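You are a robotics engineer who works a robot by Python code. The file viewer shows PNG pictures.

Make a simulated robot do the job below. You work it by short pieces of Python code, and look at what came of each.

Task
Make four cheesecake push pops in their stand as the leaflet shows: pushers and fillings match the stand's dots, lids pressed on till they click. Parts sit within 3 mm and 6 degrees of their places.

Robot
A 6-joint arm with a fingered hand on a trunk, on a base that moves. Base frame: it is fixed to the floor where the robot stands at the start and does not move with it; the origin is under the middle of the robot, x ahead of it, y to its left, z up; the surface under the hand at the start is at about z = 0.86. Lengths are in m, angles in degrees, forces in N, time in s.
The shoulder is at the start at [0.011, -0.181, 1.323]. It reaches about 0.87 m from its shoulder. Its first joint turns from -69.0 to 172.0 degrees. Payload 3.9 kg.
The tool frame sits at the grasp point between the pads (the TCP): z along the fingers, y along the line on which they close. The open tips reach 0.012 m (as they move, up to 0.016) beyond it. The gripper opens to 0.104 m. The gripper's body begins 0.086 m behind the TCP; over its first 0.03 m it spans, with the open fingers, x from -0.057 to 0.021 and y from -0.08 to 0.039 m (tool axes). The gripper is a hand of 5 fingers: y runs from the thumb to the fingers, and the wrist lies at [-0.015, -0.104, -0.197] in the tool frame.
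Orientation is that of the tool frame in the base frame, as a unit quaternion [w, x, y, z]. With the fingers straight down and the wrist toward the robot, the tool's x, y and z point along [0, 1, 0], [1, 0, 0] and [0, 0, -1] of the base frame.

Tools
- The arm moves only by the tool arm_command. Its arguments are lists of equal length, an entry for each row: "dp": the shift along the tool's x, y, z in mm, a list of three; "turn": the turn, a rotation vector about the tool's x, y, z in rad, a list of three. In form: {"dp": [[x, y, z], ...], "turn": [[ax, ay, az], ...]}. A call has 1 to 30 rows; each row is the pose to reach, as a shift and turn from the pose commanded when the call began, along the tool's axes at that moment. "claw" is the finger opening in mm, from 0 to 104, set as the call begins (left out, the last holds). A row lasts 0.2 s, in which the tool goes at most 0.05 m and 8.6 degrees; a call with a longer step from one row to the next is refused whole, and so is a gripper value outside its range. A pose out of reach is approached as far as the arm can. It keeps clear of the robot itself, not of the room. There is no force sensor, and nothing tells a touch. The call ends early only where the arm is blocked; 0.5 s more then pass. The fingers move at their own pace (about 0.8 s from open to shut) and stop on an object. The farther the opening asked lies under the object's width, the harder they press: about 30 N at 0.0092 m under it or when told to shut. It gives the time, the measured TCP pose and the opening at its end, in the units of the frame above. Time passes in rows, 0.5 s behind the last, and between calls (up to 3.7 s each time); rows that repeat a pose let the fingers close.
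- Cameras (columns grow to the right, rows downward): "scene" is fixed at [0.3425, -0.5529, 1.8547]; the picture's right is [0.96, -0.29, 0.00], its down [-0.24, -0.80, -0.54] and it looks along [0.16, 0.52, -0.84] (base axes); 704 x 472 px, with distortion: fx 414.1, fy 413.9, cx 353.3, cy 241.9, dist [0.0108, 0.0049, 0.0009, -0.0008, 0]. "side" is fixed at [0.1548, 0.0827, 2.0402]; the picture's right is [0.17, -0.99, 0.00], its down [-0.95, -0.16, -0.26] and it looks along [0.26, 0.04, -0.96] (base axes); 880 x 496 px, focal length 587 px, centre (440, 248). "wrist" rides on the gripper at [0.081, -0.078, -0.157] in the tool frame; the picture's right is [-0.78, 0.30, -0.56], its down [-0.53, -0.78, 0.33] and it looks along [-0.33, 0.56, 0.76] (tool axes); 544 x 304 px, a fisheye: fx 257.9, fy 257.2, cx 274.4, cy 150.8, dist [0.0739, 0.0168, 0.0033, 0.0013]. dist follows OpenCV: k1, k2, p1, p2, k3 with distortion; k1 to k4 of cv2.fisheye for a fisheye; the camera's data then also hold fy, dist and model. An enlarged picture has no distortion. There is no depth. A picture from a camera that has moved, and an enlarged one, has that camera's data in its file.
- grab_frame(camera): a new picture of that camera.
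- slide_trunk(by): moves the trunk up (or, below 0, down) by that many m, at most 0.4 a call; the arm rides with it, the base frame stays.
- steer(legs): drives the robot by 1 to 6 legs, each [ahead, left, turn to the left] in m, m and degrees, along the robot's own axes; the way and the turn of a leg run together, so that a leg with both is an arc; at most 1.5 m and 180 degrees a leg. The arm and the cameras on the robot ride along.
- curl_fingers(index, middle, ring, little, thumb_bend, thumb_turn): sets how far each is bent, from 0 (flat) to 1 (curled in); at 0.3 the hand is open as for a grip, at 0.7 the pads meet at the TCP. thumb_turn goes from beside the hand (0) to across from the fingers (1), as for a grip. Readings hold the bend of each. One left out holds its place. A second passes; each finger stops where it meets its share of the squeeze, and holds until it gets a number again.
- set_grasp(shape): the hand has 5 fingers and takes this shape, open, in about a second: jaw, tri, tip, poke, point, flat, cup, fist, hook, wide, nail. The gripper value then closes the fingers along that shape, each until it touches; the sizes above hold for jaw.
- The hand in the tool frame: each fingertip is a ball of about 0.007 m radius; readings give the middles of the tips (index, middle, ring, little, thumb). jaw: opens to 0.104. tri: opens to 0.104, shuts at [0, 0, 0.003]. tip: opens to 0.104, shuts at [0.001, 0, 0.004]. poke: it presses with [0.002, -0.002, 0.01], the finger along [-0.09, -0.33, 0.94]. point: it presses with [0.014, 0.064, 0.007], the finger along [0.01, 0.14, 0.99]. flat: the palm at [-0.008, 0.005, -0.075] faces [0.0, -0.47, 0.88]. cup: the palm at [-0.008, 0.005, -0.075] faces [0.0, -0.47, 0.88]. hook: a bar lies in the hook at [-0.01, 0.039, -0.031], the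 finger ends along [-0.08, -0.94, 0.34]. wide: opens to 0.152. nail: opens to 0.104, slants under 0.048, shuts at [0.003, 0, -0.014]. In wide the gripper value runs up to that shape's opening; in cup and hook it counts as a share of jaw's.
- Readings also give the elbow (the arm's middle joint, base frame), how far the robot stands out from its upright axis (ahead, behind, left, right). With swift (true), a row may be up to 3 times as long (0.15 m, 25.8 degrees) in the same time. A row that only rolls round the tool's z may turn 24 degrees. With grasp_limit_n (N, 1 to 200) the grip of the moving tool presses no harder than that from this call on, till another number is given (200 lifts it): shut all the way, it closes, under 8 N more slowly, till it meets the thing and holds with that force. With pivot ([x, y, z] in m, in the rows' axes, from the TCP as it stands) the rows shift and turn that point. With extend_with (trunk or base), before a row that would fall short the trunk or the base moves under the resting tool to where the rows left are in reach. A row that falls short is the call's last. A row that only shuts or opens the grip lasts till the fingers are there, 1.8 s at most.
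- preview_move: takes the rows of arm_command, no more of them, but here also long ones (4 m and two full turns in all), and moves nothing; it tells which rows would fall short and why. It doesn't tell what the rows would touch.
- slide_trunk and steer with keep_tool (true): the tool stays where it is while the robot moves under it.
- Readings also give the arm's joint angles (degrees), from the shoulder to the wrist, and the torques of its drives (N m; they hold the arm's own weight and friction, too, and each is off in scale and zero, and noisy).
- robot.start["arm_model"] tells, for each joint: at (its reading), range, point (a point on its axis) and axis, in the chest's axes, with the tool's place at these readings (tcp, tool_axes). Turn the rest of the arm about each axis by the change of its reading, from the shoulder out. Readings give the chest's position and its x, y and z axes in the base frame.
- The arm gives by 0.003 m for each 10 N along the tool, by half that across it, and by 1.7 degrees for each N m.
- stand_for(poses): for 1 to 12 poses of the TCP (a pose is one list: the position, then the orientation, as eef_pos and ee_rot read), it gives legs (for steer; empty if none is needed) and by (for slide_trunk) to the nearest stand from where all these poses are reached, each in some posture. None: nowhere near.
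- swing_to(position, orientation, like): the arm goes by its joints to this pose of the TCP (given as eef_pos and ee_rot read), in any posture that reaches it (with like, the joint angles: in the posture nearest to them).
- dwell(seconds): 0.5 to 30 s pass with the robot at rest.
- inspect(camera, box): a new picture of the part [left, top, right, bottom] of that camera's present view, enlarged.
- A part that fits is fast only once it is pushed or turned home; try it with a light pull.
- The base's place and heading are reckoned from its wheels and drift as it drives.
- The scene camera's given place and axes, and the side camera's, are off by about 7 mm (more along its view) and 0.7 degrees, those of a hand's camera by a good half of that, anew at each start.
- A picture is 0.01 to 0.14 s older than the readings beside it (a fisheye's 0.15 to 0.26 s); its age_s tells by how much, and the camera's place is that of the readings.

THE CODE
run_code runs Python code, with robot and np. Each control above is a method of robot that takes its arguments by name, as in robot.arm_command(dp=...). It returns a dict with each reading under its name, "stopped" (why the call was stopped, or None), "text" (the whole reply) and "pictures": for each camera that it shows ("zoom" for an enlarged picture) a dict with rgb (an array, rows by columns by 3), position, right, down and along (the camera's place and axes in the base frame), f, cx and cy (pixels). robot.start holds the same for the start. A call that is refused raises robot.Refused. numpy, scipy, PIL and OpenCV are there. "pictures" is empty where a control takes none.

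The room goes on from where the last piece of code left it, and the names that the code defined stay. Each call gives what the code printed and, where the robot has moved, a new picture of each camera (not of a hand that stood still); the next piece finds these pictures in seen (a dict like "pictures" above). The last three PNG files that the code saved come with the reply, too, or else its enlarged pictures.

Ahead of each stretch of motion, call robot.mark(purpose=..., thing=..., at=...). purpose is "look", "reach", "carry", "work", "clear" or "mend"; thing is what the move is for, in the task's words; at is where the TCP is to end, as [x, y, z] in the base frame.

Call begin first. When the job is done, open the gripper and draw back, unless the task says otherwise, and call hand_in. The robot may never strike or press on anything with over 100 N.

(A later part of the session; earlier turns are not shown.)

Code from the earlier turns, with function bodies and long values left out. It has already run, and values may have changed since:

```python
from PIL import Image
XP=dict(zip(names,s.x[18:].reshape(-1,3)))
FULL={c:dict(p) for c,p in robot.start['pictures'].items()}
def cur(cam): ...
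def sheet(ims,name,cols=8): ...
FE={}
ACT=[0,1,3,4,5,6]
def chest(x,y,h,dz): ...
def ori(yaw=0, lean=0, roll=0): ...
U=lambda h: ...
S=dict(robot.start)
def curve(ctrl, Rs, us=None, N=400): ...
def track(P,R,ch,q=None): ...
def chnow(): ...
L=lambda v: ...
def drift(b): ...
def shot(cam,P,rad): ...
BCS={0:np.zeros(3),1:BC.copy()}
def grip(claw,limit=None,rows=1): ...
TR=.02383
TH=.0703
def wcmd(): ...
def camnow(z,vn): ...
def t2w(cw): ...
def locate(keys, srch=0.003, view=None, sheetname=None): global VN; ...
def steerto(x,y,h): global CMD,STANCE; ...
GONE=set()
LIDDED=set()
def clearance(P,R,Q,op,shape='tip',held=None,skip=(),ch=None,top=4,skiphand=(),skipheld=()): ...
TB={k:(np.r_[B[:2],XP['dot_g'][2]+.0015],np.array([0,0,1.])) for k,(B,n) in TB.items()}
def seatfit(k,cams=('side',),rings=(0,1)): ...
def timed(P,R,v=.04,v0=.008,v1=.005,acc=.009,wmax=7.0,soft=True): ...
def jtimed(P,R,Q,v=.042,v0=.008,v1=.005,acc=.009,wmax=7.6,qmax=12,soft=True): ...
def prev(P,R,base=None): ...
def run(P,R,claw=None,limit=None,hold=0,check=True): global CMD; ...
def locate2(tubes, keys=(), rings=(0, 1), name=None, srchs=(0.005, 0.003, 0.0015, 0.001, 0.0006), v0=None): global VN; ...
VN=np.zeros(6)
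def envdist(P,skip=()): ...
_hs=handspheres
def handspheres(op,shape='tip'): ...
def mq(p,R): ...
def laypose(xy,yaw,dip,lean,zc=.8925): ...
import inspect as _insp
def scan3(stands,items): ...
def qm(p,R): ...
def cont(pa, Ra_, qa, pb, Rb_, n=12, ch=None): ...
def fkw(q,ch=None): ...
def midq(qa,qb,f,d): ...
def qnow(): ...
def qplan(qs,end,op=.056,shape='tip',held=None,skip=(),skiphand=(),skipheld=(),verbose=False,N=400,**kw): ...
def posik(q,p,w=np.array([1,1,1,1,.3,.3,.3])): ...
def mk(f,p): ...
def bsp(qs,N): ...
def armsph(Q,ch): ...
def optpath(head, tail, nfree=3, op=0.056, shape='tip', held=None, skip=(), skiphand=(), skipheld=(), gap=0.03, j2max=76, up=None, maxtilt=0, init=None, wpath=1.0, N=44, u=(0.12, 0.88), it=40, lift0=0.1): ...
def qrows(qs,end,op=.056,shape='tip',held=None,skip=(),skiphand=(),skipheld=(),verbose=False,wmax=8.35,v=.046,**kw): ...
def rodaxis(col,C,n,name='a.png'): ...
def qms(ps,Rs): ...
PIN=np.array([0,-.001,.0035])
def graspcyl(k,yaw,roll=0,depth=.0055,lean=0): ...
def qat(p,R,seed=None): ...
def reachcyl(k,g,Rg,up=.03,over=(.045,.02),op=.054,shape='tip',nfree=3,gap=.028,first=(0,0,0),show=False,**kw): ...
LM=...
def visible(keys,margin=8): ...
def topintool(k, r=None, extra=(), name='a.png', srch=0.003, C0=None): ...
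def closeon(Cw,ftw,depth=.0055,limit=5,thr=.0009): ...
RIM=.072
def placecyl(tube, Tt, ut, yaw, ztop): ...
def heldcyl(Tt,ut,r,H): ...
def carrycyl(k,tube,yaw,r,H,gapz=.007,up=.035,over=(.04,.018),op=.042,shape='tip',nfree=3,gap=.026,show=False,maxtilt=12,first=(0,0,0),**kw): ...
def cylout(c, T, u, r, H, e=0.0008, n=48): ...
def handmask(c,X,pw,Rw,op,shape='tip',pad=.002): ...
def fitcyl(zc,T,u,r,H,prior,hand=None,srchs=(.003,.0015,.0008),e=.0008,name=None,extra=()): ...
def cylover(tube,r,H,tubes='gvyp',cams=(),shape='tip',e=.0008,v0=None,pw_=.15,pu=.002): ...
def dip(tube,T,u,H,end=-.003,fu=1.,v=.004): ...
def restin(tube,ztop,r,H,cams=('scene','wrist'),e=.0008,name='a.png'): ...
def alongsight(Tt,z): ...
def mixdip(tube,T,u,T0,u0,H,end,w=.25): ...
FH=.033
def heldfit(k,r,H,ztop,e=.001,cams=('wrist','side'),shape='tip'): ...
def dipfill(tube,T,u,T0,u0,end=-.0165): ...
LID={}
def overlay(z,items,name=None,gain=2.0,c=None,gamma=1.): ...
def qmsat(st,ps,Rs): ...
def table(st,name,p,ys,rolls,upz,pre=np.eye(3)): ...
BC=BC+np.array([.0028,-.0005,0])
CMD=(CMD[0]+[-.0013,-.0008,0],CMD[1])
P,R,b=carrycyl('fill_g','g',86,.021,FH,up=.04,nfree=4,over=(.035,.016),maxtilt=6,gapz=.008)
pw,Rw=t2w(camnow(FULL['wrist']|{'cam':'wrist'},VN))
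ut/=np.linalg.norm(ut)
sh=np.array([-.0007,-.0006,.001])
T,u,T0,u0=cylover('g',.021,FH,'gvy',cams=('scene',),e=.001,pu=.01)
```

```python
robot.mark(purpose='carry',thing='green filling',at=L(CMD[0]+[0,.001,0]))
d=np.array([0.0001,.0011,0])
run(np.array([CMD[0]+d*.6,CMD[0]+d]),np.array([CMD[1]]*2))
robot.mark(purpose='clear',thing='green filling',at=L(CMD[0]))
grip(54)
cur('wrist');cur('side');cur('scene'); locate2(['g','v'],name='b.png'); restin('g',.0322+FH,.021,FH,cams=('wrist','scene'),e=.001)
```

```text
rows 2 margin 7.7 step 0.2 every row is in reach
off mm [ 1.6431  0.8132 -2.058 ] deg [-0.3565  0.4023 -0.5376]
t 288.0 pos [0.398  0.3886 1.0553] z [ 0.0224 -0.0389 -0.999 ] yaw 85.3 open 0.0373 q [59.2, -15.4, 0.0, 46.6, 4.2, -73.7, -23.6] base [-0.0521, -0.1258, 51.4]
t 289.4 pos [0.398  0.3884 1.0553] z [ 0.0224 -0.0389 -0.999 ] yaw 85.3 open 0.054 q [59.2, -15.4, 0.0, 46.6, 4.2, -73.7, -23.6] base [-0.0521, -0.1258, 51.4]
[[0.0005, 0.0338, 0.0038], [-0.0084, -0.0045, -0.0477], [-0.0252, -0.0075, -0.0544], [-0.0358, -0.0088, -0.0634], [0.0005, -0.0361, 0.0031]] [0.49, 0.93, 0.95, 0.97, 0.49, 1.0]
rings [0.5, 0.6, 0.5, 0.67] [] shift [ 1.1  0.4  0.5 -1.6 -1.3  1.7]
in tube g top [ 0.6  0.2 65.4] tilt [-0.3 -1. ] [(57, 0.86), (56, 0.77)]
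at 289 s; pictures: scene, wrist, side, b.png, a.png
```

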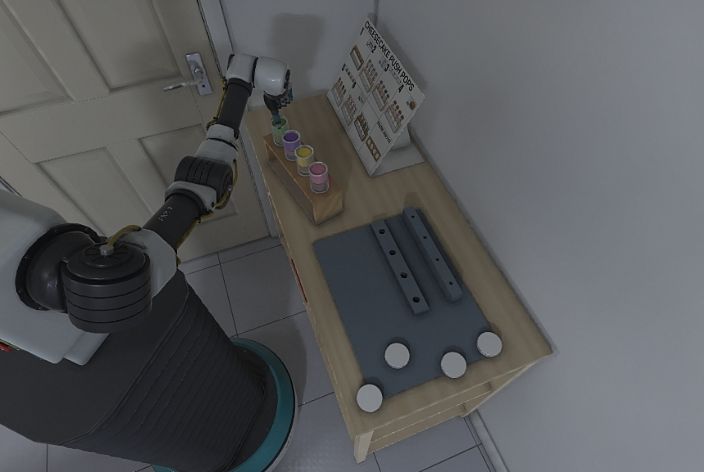

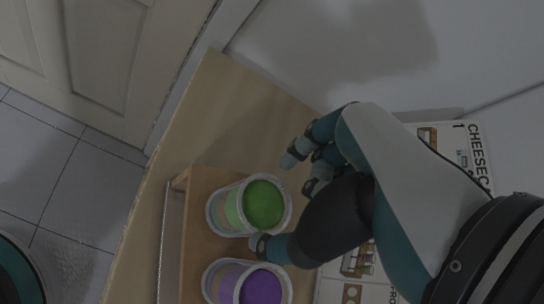

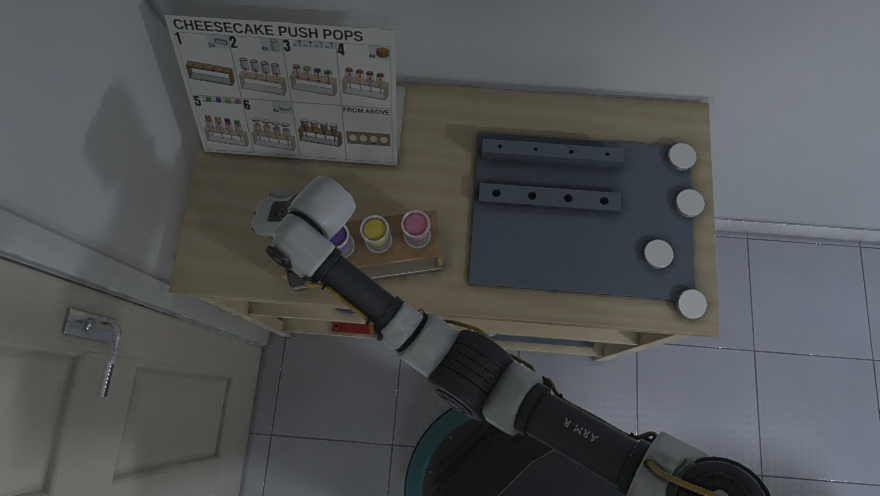

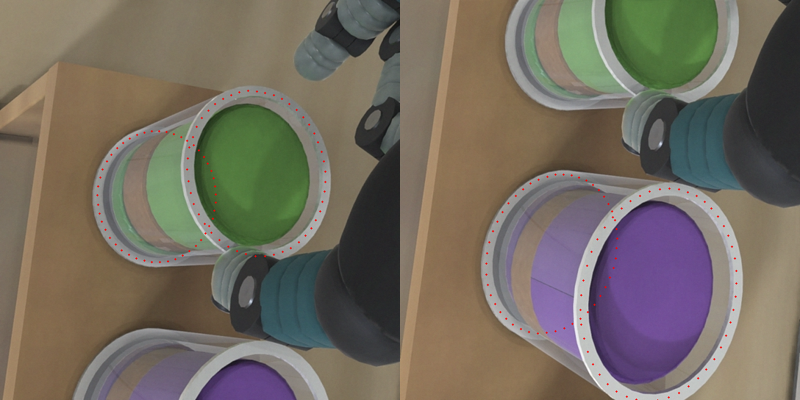

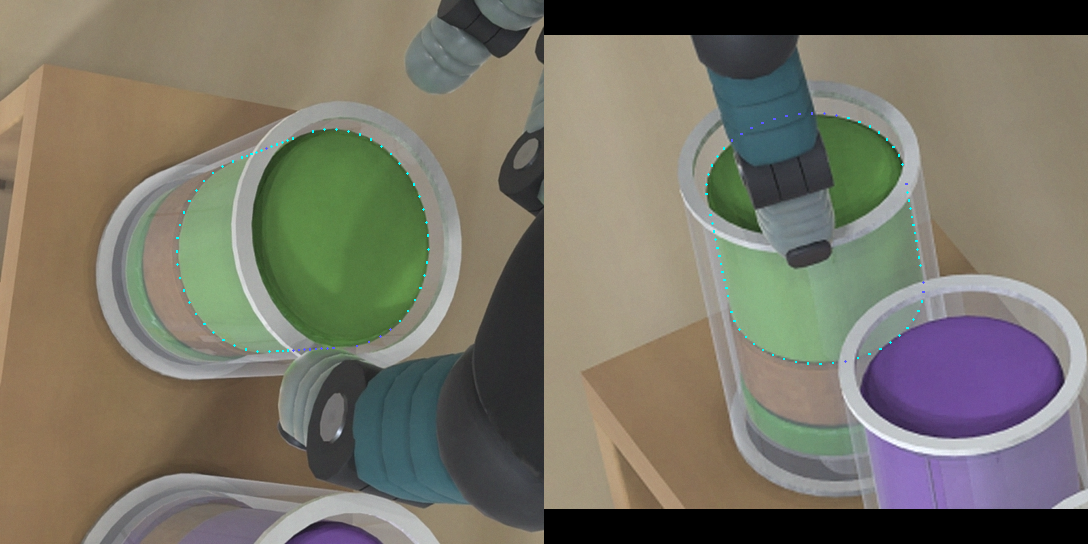

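```python
r=robot.inspect(camera='side',box=[245,95,400,165]); Image.fromarray(np.clip(r['pictures']['zoom']['rgb'].astype(float)*1.7,0,255).astype(np.uint8)).save('a.png')
ims=[]
for k in ['lid1','lid2','lid3','lid4']:
    for cam in ('scene','side'):
        q=shot(cam,LID[k][0]-U(.006),.045); im=overlay(q,[],gain=1.8); w,hh=im.size; s=min(w,hh)//2; ims.append(im.crop((w//2-s,hh//2-s,w//2+s,hh//2+s)).resize((350,350)))
sheet(ims,'b.png',4)
print(LID, TB, TH, TR, RIM, PIN)
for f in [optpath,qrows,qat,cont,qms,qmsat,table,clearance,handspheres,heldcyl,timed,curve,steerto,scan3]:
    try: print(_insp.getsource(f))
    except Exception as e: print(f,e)
```

```text
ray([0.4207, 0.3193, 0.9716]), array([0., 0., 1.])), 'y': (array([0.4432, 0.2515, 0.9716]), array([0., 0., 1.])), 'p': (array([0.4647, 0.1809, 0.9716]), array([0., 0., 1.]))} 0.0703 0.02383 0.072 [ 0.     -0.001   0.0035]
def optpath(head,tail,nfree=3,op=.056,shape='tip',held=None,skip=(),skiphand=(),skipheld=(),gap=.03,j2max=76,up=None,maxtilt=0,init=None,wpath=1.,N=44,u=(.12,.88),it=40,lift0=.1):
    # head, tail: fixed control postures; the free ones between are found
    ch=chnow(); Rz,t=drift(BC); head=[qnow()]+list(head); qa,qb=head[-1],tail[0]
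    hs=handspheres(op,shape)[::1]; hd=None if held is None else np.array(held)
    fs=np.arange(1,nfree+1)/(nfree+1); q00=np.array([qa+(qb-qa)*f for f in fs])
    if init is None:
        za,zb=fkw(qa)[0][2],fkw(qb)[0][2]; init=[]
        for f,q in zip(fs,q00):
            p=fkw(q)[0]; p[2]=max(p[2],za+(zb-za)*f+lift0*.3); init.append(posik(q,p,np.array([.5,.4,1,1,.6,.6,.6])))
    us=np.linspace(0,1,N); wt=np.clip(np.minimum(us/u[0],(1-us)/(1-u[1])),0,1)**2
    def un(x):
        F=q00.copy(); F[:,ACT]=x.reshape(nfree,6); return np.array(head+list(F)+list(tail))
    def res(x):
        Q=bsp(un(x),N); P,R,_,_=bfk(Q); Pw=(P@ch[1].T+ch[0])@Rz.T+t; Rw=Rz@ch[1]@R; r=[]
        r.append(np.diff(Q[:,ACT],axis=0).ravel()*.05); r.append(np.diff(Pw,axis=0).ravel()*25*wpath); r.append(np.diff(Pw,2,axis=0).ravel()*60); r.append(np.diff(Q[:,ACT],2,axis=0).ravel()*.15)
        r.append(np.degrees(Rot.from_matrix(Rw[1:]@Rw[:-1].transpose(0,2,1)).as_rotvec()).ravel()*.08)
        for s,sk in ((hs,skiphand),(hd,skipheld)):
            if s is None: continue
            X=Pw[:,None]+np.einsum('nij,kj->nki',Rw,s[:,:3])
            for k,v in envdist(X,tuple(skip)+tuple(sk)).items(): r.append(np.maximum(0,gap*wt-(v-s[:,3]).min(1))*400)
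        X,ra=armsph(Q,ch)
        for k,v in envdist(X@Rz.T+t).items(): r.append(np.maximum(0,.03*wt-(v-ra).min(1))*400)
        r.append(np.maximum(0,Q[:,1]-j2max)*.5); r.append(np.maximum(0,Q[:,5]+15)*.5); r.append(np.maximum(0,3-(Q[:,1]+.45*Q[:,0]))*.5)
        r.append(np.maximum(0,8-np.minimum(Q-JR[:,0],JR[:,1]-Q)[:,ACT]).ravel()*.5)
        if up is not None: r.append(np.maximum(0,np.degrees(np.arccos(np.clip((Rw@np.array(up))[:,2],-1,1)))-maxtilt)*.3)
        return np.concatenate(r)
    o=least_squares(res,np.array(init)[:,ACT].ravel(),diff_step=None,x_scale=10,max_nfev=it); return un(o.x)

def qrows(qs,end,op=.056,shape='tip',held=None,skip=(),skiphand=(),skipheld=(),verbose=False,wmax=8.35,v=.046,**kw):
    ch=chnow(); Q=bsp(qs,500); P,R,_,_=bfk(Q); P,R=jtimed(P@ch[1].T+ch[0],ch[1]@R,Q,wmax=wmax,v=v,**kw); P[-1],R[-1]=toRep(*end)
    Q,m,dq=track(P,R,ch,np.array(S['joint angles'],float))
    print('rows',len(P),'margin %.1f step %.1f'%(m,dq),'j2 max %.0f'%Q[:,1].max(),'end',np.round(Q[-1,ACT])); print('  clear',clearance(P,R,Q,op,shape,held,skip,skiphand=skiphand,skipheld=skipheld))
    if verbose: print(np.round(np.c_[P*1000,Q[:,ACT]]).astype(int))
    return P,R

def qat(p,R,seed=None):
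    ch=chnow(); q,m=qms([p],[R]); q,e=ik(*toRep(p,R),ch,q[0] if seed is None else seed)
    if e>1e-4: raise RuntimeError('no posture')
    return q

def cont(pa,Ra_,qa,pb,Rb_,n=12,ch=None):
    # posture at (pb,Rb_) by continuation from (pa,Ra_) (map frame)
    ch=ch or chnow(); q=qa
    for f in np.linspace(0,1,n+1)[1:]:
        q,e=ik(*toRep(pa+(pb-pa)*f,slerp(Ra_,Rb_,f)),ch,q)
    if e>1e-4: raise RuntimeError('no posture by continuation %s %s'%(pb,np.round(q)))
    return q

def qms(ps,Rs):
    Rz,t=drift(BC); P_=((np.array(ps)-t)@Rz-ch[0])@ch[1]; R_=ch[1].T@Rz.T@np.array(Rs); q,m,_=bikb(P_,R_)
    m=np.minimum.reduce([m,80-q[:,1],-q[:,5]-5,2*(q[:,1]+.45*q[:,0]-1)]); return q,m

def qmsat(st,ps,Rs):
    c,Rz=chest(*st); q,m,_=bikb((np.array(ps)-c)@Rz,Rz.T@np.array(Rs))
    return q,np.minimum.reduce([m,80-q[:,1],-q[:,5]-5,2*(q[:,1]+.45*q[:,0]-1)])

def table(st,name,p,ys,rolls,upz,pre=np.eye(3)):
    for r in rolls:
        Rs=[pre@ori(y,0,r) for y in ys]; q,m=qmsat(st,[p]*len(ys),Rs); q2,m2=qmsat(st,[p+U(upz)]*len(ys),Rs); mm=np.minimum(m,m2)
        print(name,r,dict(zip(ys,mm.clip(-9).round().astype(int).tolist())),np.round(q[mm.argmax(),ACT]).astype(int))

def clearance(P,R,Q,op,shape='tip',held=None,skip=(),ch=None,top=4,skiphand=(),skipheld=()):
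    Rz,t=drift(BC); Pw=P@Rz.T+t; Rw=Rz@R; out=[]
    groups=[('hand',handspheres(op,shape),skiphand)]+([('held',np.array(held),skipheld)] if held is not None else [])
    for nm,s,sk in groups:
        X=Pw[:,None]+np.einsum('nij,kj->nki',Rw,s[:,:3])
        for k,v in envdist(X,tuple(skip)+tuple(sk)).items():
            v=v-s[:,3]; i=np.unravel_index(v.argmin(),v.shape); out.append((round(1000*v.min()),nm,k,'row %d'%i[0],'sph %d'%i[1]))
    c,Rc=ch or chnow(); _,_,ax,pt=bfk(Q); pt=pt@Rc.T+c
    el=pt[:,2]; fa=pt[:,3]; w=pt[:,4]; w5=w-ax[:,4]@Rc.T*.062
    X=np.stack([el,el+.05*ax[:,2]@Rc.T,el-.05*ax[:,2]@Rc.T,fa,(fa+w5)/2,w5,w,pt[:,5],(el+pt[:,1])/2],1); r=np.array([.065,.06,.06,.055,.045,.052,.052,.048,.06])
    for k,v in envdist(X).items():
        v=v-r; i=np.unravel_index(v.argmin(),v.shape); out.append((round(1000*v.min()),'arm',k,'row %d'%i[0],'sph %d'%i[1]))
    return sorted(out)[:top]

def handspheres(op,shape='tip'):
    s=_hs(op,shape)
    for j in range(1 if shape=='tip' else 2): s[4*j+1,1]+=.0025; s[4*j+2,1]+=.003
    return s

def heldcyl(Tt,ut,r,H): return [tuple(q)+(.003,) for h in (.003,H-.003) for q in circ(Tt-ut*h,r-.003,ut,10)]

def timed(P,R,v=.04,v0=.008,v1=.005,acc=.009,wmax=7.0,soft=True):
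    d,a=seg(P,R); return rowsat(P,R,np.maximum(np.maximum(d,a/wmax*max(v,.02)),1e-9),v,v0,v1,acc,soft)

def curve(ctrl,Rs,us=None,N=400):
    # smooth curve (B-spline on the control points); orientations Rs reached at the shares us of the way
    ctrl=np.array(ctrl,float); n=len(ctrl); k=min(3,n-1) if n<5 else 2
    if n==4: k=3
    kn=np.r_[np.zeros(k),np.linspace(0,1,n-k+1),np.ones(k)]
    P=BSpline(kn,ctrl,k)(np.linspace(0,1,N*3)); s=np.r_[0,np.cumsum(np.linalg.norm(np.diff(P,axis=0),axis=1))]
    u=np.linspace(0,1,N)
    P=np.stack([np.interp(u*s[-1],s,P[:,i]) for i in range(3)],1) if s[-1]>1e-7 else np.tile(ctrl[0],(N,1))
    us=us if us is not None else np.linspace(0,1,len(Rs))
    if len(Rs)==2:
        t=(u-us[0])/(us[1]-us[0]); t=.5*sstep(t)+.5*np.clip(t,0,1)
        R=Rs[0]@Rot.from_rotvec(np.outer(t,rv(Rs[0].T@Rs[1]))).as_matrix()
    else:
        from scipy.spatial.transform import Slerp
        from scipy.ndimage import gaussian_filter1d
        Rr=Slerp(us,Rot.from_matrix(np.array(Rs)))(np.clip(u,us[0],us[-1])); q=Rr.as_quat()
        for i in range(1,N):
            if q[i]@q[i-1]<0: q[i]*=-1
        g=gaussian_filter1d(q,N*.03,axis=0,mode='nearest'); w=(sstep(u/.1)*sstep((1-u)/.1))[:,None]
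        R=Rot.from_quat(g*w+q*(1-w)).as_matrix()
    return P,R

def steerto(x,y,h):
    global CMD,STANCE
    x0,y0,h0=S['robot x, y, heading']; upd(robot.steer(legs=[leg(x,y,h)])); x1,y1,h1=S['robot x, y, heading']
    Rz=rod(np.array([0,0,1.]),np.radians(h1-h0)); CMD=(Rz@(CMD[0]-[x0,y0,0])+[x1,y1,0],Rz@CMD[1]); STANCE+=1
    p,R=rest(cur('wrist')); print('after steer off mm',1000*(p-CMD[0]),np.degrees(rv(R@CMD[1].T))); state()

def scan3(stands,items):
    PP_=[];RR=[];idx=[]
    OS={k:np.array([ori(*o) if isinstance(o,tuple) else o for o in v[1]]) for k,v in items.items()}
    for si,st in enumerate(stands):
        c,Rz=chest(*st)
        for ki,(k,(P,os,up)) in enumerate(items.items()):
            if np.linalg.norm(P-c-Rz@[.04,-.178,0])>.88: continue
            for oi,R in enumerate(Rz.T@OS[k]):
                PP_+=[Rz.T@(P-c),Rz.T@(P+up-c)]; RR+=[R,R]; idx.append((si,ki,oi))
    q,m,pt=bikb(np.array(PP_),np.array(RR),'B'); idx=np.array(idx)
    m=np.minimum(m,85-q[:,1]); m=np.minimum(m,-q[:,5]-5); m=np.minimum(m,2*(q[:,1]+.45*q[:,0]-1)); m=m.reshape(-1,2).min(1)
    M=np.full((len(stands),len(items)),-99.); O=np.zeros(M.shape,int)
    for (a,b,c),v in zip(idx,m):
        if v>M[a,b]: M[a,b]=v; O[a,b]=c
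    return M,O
at 289 s; pictures: a.png, b.png
```

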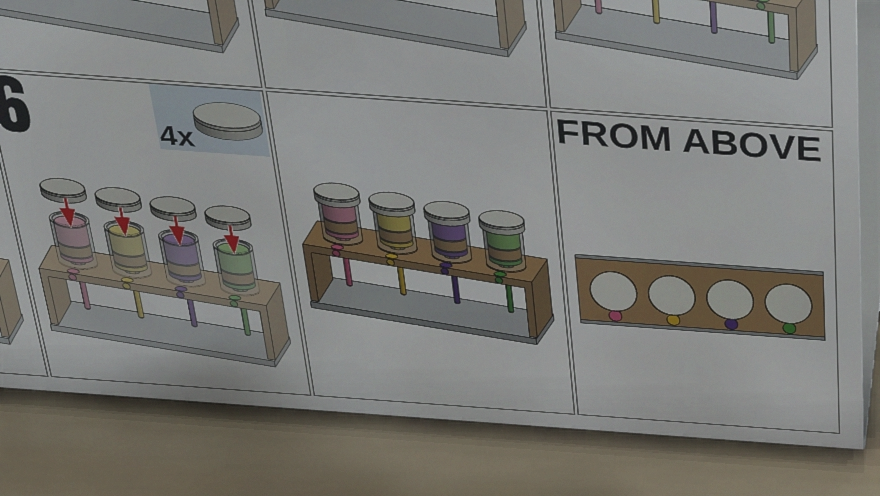

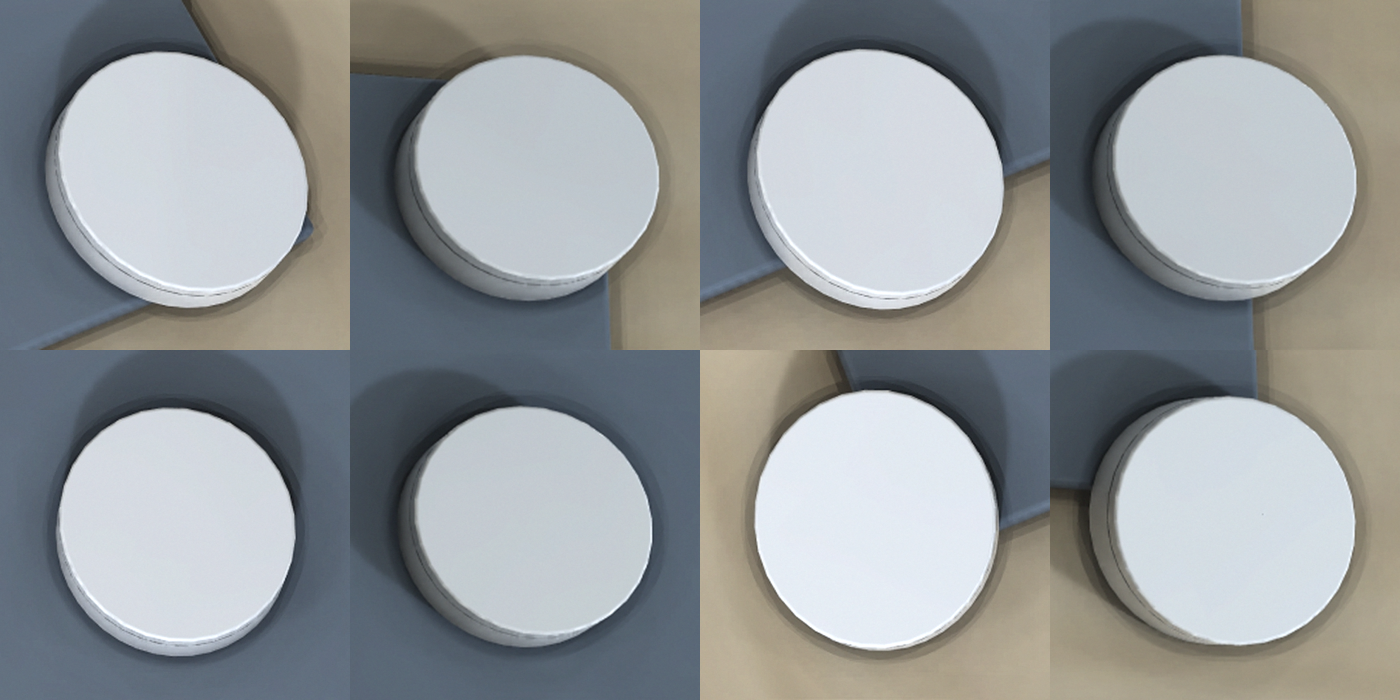

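```python
print({k:np.round(v,4) for k,v in XP.items() if k.startswith('lid') or k.startswith('h_')}); print({k:FE[k] for k in FE if k.startswith('lid')}); print(LID); print(TB); print(GONE, LIDDED, LM)
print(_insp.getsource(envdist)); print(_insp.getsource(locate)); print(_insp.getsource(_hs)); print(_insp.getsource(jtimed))
st=tuple(S['robot x, y, heading'])
for k in ['lid1','lid2','lid3','lid4']:
    table(st,k,LID[k][0]-U(.002),list(range(-90,31,10)),[0,10,20],.04)
for k in 'gvyp':
    table(st,k,TB[k][0]+U(RIM+.003),list(range(30,100,6)),[0,10,20],.05)
```

```text
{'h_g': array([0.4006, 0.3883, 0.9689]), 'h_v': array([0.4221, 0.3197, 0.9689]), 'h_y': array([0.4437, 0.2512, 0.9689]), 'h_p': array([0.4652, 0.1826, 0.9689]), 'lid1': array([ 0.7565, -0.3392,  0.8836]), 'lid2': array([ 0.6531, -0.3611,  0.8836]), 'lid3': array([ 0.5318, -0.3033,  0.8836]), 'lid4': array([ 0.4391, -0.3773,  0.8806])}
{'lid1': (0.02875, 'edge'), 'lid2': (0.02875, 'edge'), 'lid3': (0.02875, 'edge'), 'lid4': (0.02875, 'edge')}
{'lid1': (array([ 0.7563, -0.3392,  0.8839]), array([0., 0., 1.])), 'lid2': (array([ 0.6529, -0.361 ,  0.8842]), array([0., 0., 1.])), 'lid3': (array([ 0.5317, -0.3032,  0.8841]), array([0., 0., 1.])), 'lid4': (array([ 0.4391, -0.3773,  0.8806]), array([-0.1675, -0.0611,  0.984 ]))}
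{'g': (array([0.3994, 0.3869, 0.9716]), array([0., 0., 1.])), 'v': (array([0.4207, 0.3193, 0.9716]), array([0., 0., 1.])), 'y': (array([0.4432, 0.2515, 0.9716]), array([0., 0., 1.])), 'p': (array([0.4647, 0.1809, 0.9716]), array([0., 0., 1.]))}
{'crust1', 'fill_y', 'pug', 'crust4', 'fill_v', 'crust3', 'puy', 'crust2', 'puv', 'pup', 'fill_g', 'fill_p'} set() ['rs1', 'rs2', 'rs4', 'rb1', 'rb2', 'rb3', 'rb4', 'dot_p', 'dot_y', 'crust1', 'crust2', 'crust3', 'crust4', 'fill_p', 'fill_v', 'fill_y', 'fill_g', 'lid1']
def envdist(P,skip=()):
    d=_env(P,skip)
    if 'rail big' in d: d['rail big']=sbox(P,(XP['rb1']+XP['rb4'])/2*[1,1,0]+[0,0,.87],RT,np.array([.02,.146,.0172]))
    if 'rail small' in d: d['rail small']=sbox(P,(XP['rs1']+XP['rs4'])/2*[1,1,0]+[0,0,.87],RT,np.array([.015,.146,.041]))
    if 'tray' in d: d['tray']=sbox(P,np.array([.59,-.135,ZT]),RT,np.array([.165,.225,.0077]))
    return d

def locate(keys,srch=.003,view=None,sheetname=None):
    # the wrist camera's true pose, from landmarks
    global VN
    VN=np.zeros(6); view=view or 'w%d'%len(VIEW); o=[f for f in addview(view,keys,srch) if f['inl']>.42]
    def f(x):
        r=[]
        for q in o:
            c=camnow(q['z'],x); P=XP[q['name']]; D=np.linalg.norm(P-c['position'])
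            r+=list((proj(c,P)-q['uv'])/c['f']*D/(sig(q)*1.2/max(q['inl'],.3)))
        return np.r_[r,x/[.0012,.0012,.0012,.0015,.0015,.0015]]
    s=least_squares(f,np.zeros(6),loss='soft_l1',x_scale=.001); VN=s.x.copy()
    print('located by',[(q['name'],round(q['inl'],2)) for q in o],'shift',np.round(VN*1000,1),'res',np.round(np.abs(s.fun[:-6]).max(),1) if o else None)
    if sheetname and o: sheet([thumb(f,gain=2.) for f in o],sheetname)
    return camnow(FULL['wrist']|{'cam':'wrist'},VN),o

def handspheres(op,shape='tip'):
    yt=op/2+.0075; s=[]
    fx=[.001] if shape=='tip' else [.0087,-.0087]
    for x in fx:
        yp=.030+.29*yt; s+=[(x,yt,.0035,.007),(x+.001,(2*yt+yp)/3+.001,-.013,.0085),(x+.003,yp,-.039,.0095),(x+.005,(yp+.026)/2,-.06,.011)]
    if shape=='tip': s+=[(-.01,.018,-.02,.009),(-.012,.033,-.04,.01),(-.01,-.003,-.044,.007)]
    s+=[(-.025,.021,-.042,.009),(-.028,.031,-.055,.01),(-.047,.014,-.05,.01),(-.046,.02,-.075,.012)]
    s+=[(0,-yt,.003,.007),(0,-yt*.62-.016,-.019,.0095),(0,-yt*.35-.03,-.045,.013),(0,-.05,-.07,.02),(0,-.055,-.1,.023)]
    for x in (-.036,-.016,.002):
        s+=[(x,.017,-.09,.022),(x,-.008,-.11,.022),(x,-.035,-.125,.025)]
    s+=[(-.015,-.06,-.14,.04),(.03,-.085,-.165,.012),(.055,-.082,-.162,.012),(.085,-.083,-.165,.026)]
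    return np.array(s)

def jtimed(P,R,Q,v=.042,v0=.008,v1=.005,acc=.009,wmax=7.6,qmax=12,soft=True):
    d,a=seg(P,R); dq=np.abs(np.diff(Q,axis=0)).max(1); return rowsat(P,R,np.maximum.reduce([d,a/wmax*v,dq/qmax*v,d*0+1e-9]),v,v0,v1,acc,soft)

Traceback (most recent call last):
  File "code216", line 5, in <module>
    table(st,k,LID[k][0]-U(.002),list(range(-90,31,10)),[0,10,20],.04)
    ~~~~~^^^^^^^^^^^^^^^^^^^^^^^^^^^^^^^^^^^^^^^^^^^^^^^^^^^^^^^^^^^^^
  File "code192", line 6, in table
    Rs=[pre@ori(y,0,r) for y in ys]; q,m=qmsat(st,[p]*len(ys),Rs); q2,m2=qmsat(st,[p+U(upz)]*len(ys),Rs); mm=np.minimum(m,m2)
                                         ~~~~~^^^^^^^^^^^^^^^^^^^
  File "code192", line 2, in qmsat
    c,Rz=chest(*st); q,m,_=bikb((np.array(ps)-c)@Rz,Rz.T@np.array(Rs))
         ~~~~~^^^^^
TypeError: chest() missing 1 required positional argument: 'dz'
at 289 s; pictures: none, as the robot has not moved
```

```python
print(chnow()); print(BC, BCS, drift(BC))
st=tuple(S['robot x, y, heading'])+(0,)
print(chest(*st))
for k in ['lid1','lid2','lid3','lid4']:
    table(st,k,LID[k][0]-U(.002),list(range(-90,31,10)),[0,10,20],.04)
for k in 'gvyp':
    table(st,k,TB[k][0]+U(RIM+.003),list(range(30,100,6)),[0,10,20],.05)
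```

```text
(array([-0.0703, -0.1486,  1.3505]), array([[ 0.6271, -0.7789,  0.0022],
       [ 0.7789,  0.6271,  0.001 ],
       [-0.0022,  0.0011,  1.    ]]))
[-0.0001  0.0016  0.0031] {0: array([-0.,  0., -0.]), 1: array([0.0007, 0.001 , 0.0007]), 2: array([0.0015, 0.0004, 0.0031]), 3: array([0.0008, 0.0018, 0.0031]), 4: array([-0.0001,  0.0016,  0.0031])} (array([[ 1.    , -0.0031,  0.    ],
       [ 0.0031,  1.    ,  0.    ],
       [ 0.    ,  0.    ,  1.    ]]), array([-0.0001,  0.    ,  0.    ]))
(array([-0.0672, -0.1466,  1.3217]), array([[ 0.6239, -0.7815,  0.    ],
       [ 0.7815,  0.6239,  0.    ],
       [ 0.    ,  0.    ,  1.    ]]))
lid1 0 {-90: -9, -80: -9, -70: -9, -60: -9, -50: 14, -40: 25, -30: 24, -20: 20, -10: 18, 0: 15, 10: 14, 20: 13, 30: -9} [ 22  48  40  10 -59  69]
lid1 10 {-90: -9, -80: -9, -70: 15, -60: 27, -50: 25, -40: 21, -30: 17, -20: 15, -10: 13, 0: 12, 10: 13, 20: -9, 30: -9} [ 21  47  42   7 -64  94]
lid1 20 {-90: 7, -80: 24, -70: 28, -60: 23, -50: 19, -40: 15, -30: 12, -20: 11, -10: 10, 0: 11, 10: -9, 20: -9, 30: -9} [ 14  48  48   5 -64 113]
lid2 0 {-90: 12, -80: 17, -70: 16, -60: 7, -50: -9, -40: -9, -30: -9, -20: -9, -10: -9, 0: -9, 10: -9, 20: -9, 30: -9} [  3  52  66  20 -94 115]
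lid2 10 {-90: 18, -80: 13, -70: -9, -60: -9, -50: -9, -40: -9, -30: -9, -20: -9, -10: -9, 0: -9, 10: -9, 20: -9, 30: -9} [ -2  53  71  20 -94 132]
lid2 20 {-90: 15, -80: -9, -70: -9, -60: -9, -50: -9, -40: -9, -30: -9, -20: -9, -10: -9, 0: -9, 10: -9, 20: -9, 30: -7} [-11  55  79  18 -88 146]
lid3 0 {-90: 3, -80: -9, -70: -9, -60: -9, -50: -9, -40: -9, -30: -9, -20: -9, -10: -9, 0: -9, 10: -9, 20: -9, 30: -9} [ -16   54   99   33 -112  147]
lid3 10 {-90: -9, -80: -9, -70: -9, -60: -9, -50: -9, -40: -9, -30: -9, -20: -9, -10: -9, 0: -9, 10: -9, 20: -9, 30: -9} [ -22   55  105   27 -107  156]
lid3 20 {-90: -9, -80: -9, -70: -9, -60: -9, -50: -9, -40: -9, -30: -9, -20: -9, -10: -9, 0: -9, 10: -9, 20: -9, 30: -9} [ -26   52  108   16 -104  163]
lid4 0 {-90: -9, -80: -9, -70: -9, -60: -9, -50: -9, -40: -9, -30: -9, -20: -9, -10: -9, 0: -9, 10: -9, 20: -9, 30: -9} [ -63   93  122   63  -77 -172]
lid4 10 {-90: -9, -80: -9, -70: -9, -60: -9, -50: -9, -40: -9, -30: -9, -20: -9, -10: -9, 0: -9, 10: -9, 20: -9, 30: -9} [ -68   91  126   50  -79 -159]
lid4 20 {-90: -9, -80: -9, -70: -9, -60: -9, -50: -9, -40: -9, -30: -9, -20: -9, -10: -9, 0: -9, 10: -9, 20: -9, 30: -9} [ -67   81  127   33  -86 -156]
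g 0 {30: -1, 36: -1, 42: 0, 48: 1, 54: 2, 60: 3, 66: 4, 72: 6, 78: 7, 84: 8, 90: 9, 96: 11} [ 61 -12  48  15 -79 -34]
g 10 {30: 0, 36: 1, 42: 3, 48: 4, 54: 5, 60: 7, 66: 8, 72: 10, 78: 11, 84: 12, 90: 13, 96: 14} [ 69  -9  34  26 -77 -34]
g 20 {30: 0, 36: 3, 42: 5, 48: 7, 54: 9, 60: 11, 66: 12, 72: 13, 78: 15, 84: 16, 90: 4, 96: -9} [ 66  -7  38  29 -77 -20]
v 0 {30: -3, 36: -2, 42: 0, 48: 2, 54: 4, 60: 7, 66: 9, 72: 10, 78: 12, 84: 13, 90: 14, 96: 16} [ 51  -7  69  18 -91 -35]
v 10 {30: -1, 36: 1, 42: 5, 48: 8, 54: 10, 60: 12, 66: 13, 72: 15, 78: 16, 84: 17, 90: 18, 96: 18} [ 53  -4  65  25 -91 -26]
v 20 {30: 2, 36: 6, 42: 11, 48: 13, 54: 15, 60: 16, 66: 18, 72: 19, 78: 20, 84: 20, 90: 19, 96: 18} [ 51  -2  67  29 -89 -11]
y 0 {30: 0, 36: 2, 42: 5, 48: 7, 54: 11, 60: 14, 66: 15, 72: 15, 78: 14, 84: 13, 90: 12, 96: 11} [ 40  -6  89   7 -93 -16]
y 10 {30: 5, 36: 8, 42: 12, 48: 15, 54: 17, 60: 16, 66: 15, 72: 15, 78: 14, 84: 13, 90: 11, 96: 10} [ 38  -6  91   4 -91   4]
y 20 {30: 10, 36: 16, 42: 19, 48: 19, 54: 18, 60: 17, 66: 17, 72: 16, 78: 14, 84: 13, 90: 12, 96: 10} [ 36  -2  93  12 -89  15]
p 0 {30: 9, 36: 12, 42: 13, 48: 12, 54: 12, 60: 11, 66: 10, 72: 10, 78: 9, 84: 9, 90: 8, 96: 7} [ 32  -6  99 -11 -95   6]
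p 10 {30: 13, 36: 13, 42: 12, 48: 12, 54: 12, 60: 12, 66: 11, 72: 11, 78: 10, 84: 9, 90: 8, 96: 6} [ 30  -4 102  -9 -94  22]
p 20 {30: 16, 36: 15, 42: 15, 48: 15, 54: 15, 60: 15, 66: 15, 72: 14, 78: 12, 84: 10, 90: 8, 96: 6} [ 27   2 106   4 -92  30]
at 289 s; pictures: none, as the robot has not moved
```

```python
LR=.02887; LH=.0133
for k in LID: XP[k]=LID[k][0].copy()
def tab(name,p,ys,rolls,upz,pre=np.eye(3)):
    for r in rolls:
        Rs=[pre@ori(y,0,r) for y in ys]; q,m=qms([p]*len(ys),Rs); q2,m2=qms([p+U(upz)]*len(ys),Rs); mm=np.minimum(m,m2)
        print(name,r,dict(zip(ys,mm.clip(-9).round().astype(int).tolist())),np.round(q[mm.argmax(),ACT]).astype(int))
ch=chnow()
for k in ['lid1','lid2']: tab(k,LID[k][0]-U(.002),list(range(-90,31,10)),[0,5,10],.04)
for k in 'gv': tab(k,TB[k][0]+U(RIM+.003),list(range(58,90,6)),[0,5,10],.05)
g,Rg=graspcyl('lid1',-15,roll=10,depth=-.001)
print(g, qat(g,Rg))
P,R=reachcyl('lid1',g+[.003,.002,-.001],Rg,up=.03,over=(.05,.02),op=.074,show=True)
```

```text
lid1 0 {-90: -9, -80: -9, -70: -9, -60: -9, -50: -9, -40: 8, -30: 19, -20: 24, -10: 23, 0: 21, 10: 20, 20: -9, 30: -9} [ 19  49  39  21 -45  48]
lid1 5 {-90: -9, -80: -9, -70: -9, -60: -9, -50: 9, -40: 20, -30: 25, -20: 23, -10: 21, 0: 19, 10: -9, 20: -9, 30: -9} [ 17  49  40  18 -46  62]
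lid1 10 {-90: -9, -80: -9, -70: -9, -60: 11, -50: 22, -40: 26, -30: 23, -20: 21, -10: 19, 0: 18, 10: -9, 20: -9, 30: -9} [ 15  49  42  15 -48  76]
lid2 0 {-90: 16, -80: 20, -70: 23, -60: 19, -50: 12, -40: 0, -30: -9, -20: -9, -10: -9, 0: -9, 10: -9, 20: -9, 30: -9} [  1  50  65  16 -85 109]
lid2 5 {-90: 17, -80: 23, -70: 20, -60: 14, -50: 3, -40: -9, -30: -9, -20: -9, -10: -9, 0: -9, 10: -9, 20: -9, 30: -9} [  1  49  65  16 -87 119]
lid2 10 {-90: 20, -80: 22, -70: 16, -60: 7, -50: -9, -40: -9, -30: -9, -20: -9, -10: -9, 0: -9, 10: -9, 20: -9, 30: -9} [ -4  51  70  16 -84 126]
g 0 {58: 3, 64: 4, 70: 5, 76: 7, 82: 8, 88: 9} [ 58 -13  48   9 -73 -27]
g 5 {58: 5, 64: 6, 70: 7, 76: 9, 82: 10, 88: 11} [ 60 -12  44  15 -74 -27]
g 10 {58: 7, 64: 8, 70: 9, 76: 11, 82: 12, 88: 13} [ 63 -10  38  21 -73 -27]
v 0 {58: 6, 64: 8, 70: 10, 76: 11, 82: 13, 88: 14} [ 48  -9  69  13 -85 -29]
v 5 {58: 9, 64: 11, 70: 12, 76: 14, 82: 15, 88: 16} [ 49  -7  66  18 -86 -28]
v 10 {58: 11, 64: 13, 70: 14, 76: 16, 82: 17, 88: 18} [ 51  -5  63  24 -86 -26]
[ 0.7571 -0.34    0.8883] [  9.1741  54.4646   0.      45.0952  40.5126 -37.1851  42.8681]
rows 27 margin 7.9 step 5.7 j2 max 58 end [ 12.  54.  43.  40. -37.  41.]
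  clear [(5, 'hand', 'lid1', 'row 23', 'sph 11'), (6, 'hand', 'tray', 'row 26', 'sph 11'), (12, 'hand', 'tube y', 'row 4', 'sph 11'), (16, 'hand', 'tube v', 'row 0', 'sph 11')]
[[ 399  386 1065   59  -15   49    5  -75  -24]
 [ 411  377 1072   59  -14   51    5  -77  -23]
 [ 430  361 1073   58  -11   53    6  -78  -21]
 [ 456  338 1070   56   -8   56    7  -80  -19]
 [ 485  308 1063   54   -4   60    9  -81  -16]
 [ 514  275 1054   51    0   63   11  -81  -13]
 [ 540  240 1043   49    4   66   13  -81  -10]
 [ 564  203 1032   46    9   68   15  -81   -6]
 [ 586  165 1020   42   13   71   17  -80   -2]
 [ 607  127 1009   39   18   73   19  -79    2]
 [ 625   87  999   35   23   75   21  -78    6]
 [ 643   46  990   32   27   76   23  -75   11]
 [ 659    5  983   27   32   77   26  -73   15]
 [ 674  -37  975   23   37   78   28  -70   20]
 [ 688  -79  966   19   42   77   31  -66   25]
 [ 702 -121  955   15   46   75   33  -62   30]
 [ 714 -163  945   12   50   72   35  -58   35]
 [ 727 -205  937    9   53   68   37  -54   39]
 [ 738 -249  931    7   56   64   39  -50   43]
 [ 749 -289  926    5   58   60   41  -46   46]
 [ 756 -321  921    5   58   55   42  -42   47]
 [ 760 -339  908    7   57   49   41  -39   45]
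 [ 760 -341  895   10   55   45   41  -38   43]
 [ 759 -341  889   11   54   43   40  -37   41]
 [ 759 -340  888   12   54   43   40  -37   41]
 [ 759 -340  887   12   54   43   40  -37   41]
 [ 759 -340  887   12   54   43   40  -37   41]]
(True, 'every row is in reach')
at 289 s; pictures: scene, wrist, side
```

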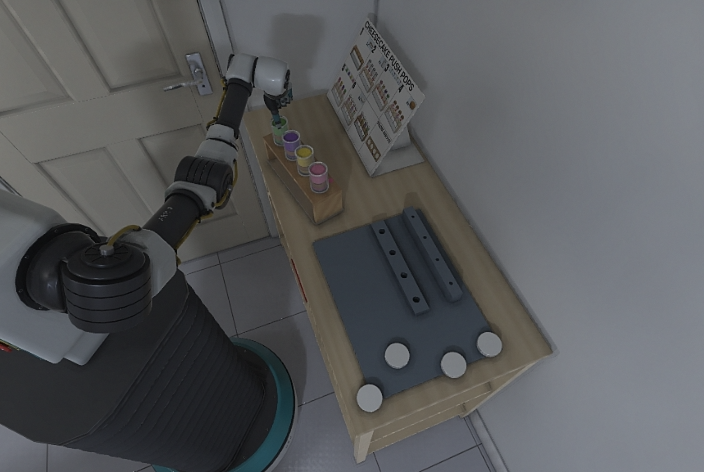

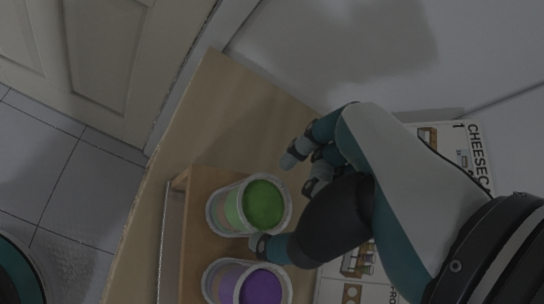

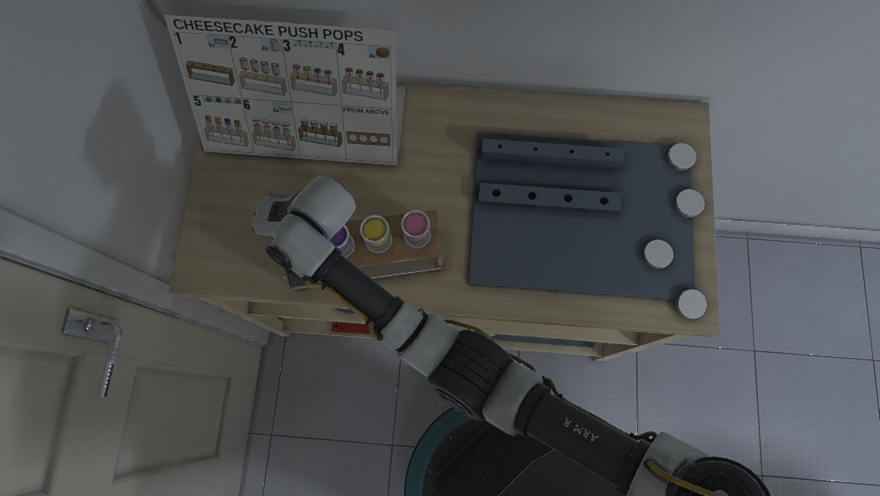

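```python
def reachcyl(k,g,Rg,up=.03,over=(.045,.02),op=.054,shape='tip',nfree=3,gap=.028,first=(0,0,0),show=False,u=(.25,.62),**kw):
    a,R0=wcmd(); q0=qnow(); qg=qat(g,Rg)
    head=[cont(a,R0,q0,a+U(up)+first,R0)]; tail=[cont(g,Rg,qg,g+U(h),Rg) for h in over]+[qg]
    qs=optpath(head,tail,nfree=nfree,op=op,shape=shape,gap=gap,u=u,**kw)
    P,R=qrows(qs,(g,Rg),op=op,shape=shape,skiphand=('table',),verbose=show); print(prev(P,R)); return P,R
g,Rg=graspcyl('lid1',-20,roll=10,depth=-.001)
P,R=reachcyl('lid1',g+[.003,.002,-.001],Rg,up=.042,over=(.06,.025),op=.074,show=True,gap=.032,u=(.2,.68))
Q,m,dq=track(P,R,chnow(),np.array(S['joint angles'],float)); print(clearance(P[2:-6],R[2:-6],Q[2:-6],.074,top=6))
```

```text
rows 27 margin 7.8 step 6.1 j2 max 58 end [ 11.  53.  44.  34. -39.  50.]
  clear [(5, 'hand', 'lid1', 'row 23', 'sph 11'), (6, 'hand', 'tray', 'row 26', 'sph 11'), (17, 'hand', 'tube v', 'row 0', 'sph 11'), (20, 'hand', 'tube g', 'row 0', 'sph 0')]
[[ 398  387 1066   59  -15   49    5  -75  -24]
 [ 406  380 1079   59  -14   51    5  -78  -23]
 [ 425  364 1086   59  -12   54    6  -80  -21]
 [ 450  340 1088   58   -9   57    7  -82  -18]
 [ 480  308 1085   56   -5   61    9  -84  -15]
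 [ 509  273 1079   53    0   64   10  -86  -11]
 [ 536  237 1071   51    4   68   12  -87   -7]
 [ 560  200 1061   48    9   71   14  -87   -3]
 [ 583  162 1050   45   13   73   16  -86    1]
 [ 604  123 1038   41   18   75   18  -85    6]
 [ 623   83 1027   37   23   77   20  -83   10]
 [ 641   42 1017   33   28   79   22  -81   15]
 [ 658    1 1008   29   33   80   24  -78   20]
 [ 673  -41  997   24   38   80   26  -75   25]
 [ 688  -82  986   20   43   80   28  -71   30]
 [ 701 -124  973   16   47   78   30  -67   36]
 [ 714 -166  960   12   51   75   32  -62   41]
 [ 727 -209  950    9   54   71   34  -58   46]
 [ 739 -252  942    6   56   67   36  -53   51]
 [ 749 -293  936    4   58   62   37  -49   54]
 [ 757 -325  928    4   58   57   37  -45   56]
 [ 760 -341  910    7   56   51   36  -42   54]
 [ 760 -342  896   10   54   46   35  -40   52]
 [ 759 -341  889   11   53   44   34  -39   50]
 [ 759 -341  888   11   53   44   34  -39   50]
 [ 759 -340  887   11   53   44   34  -39   50]
 [ 759 -340  887   11   53   44   34  -39   50]]
(True, 'every row is in reach')
[(31, 'hand', 'tube p', 'row 4', 'sph 11'), (33, 'hand', 'tube g', 'row 0', 'sph 0'), (34, 'hand', 'tube y', 'row 2', 'sph 11'), (35, 'hand', 'tube v', 'row 0', 'sph 11'), (36, 'hand', 'lid1', 'row 18', 'sph 0'), (39, 'hand', 'rail small', 'row 15', 'sph 11')]
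at 289 s; pictures: scene, wrist, side
```

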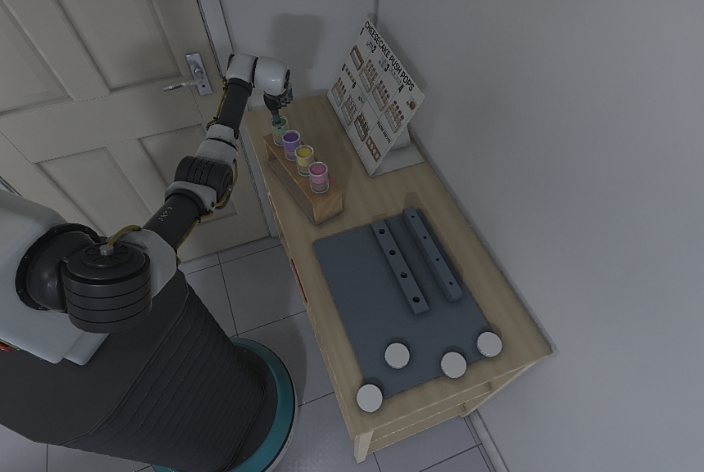

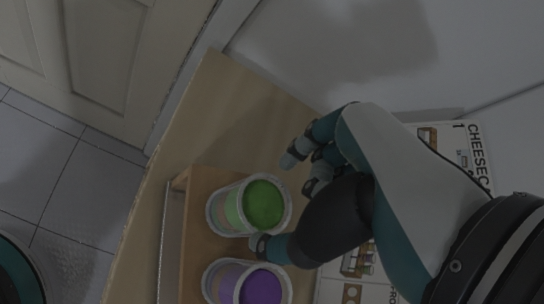

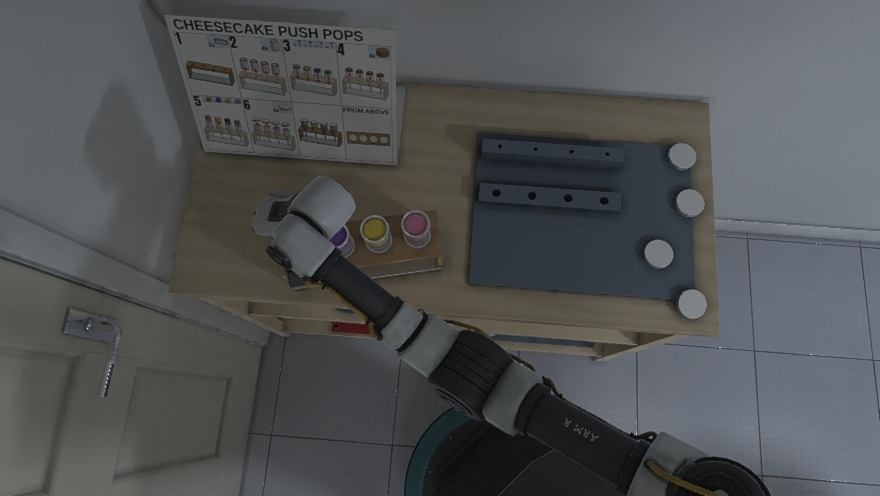

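```python
robot.mark(purpose='reach',thing='lid',at=L(P[-1]))
run(P,R,claw=74)
Tt,ut,Cw,ftw=topintool('lid1',LR,srch=.004)
```

```text
rows 27 margin 7.8 step 6.1 every row is in reach
off mm [-7.8835 -3.2346 -1.4417] deg [ 0.0483  0.391  -0.2392]
t 296.0 pos [ 0.7512 -0.3437  0.8859] z [ 0.0539  0.1636 -0.9851] yaw -20.4 open 0.075 q [4.3, 54.8, 0.0, 51.3, 33.6, -40.3, 57.1] base [-0.0521, -0.1258, 51.4]
located by [] shift [0. 0. 0. 0. 0. 0.] res None
side [ 0.  -0.9  0. ] 0.39; scene [-2.   1.6  0. ] 0.23; wrist [ 0.6 -1.4  0. ] 0.74 dia 57.9 true-cmd [-5.9 -3.7  0.3]
top in tool [1.4389 2.1319 4.0788] tips below top [ 0.2026 -0.4088] mid of tips - centre [-3.2089 -0.6533] tilt [-0.1409  0.3875 -0.3519]
at 296 s; pictures: scene, wrist, side, a.png
```

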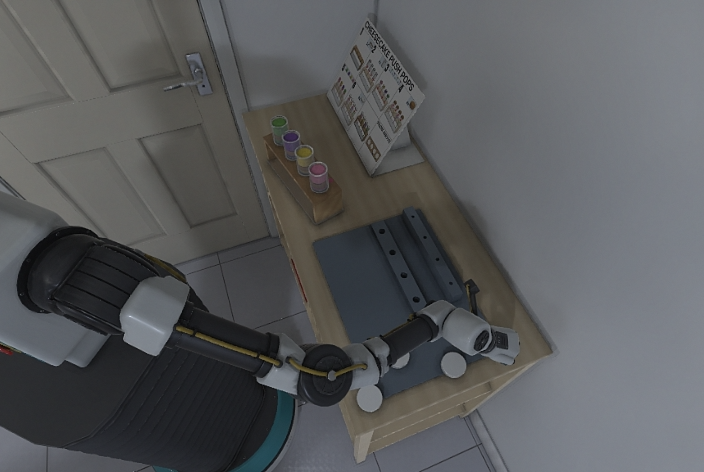

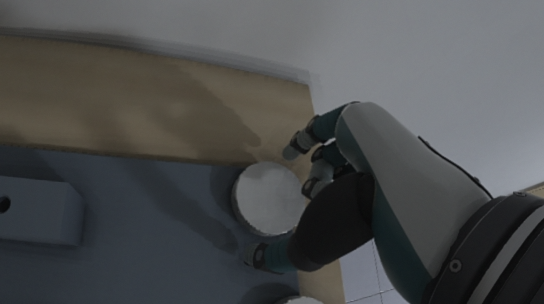

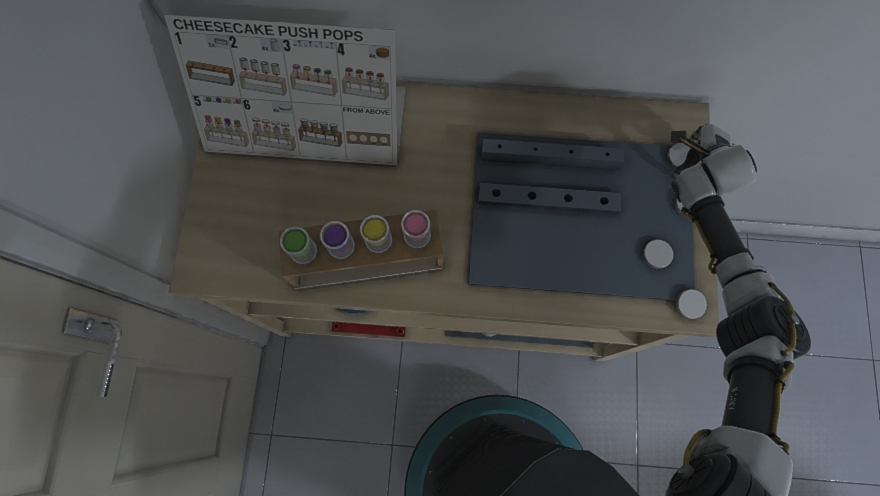

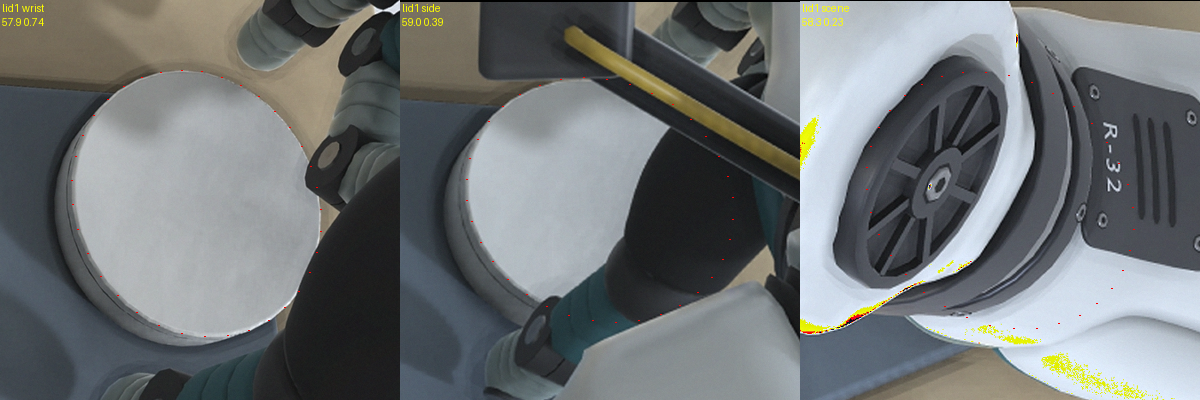

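```python
robot.mark(purpose='reach',thing='lid',at=L(CMD[0]+[.003,.001,-.005]))
closeon(Cw,ftw,depth=.005,limit=5)
cur('wrist');cur('side');cur('scene')
Tt,ut,Cw,ftw=topintool('lid1',LR,srch=.003)
```

```text
correction [ 3.2089  0.6533 -5.1031]
rows 6 margin 40.0 step 0.6 every row is in reach
off mm [-7.0924 -3.0878 -0.8386] deg [-0.1107  0.4194 -0.2417]
t 297.7 pos [ 0.7552 -0.3429  0.8814] z [ 0.0534  0.1608 -0.9855] yaw -20.4 open 0.0521 q [7.8, 53.4, 0.0, 47.6, 33.1, -39.6, 54.1] base [-0.0521, -0.1258, 51.4]
[[-0.0005, 0.031, 0.0039], [-0.0079, -0.0042, -0.0526], [-0.0245, -0.007, -0.0602], [-0.0361, -0.0077, -0.0678], [0.0, -0.037, 0.0031]] [0.51, 0.97, 0.98, 1.0, 0.49, 1.0]
located by [] shift [0. 0. 0. 0. 0. 0.] res None
side [-0.2 -0.3  0. ] 0.34; scene [-3.1 -2.5  0. ] 0.24; wrist [ 0.3 -1.   0. ] 0.56 dia 57.2 true-cmd [-5.4 -4.  -0. ]
top in tool [ 0.9147 -1.634  -1.5154] tips below top [5.7978 4.464 ] mid of tips - centre [-1.4167  0.2064] tilt [-0.0788  0.4402 -0.2262]
at 298 s; pictures: scene, wrist, side, a.png
```

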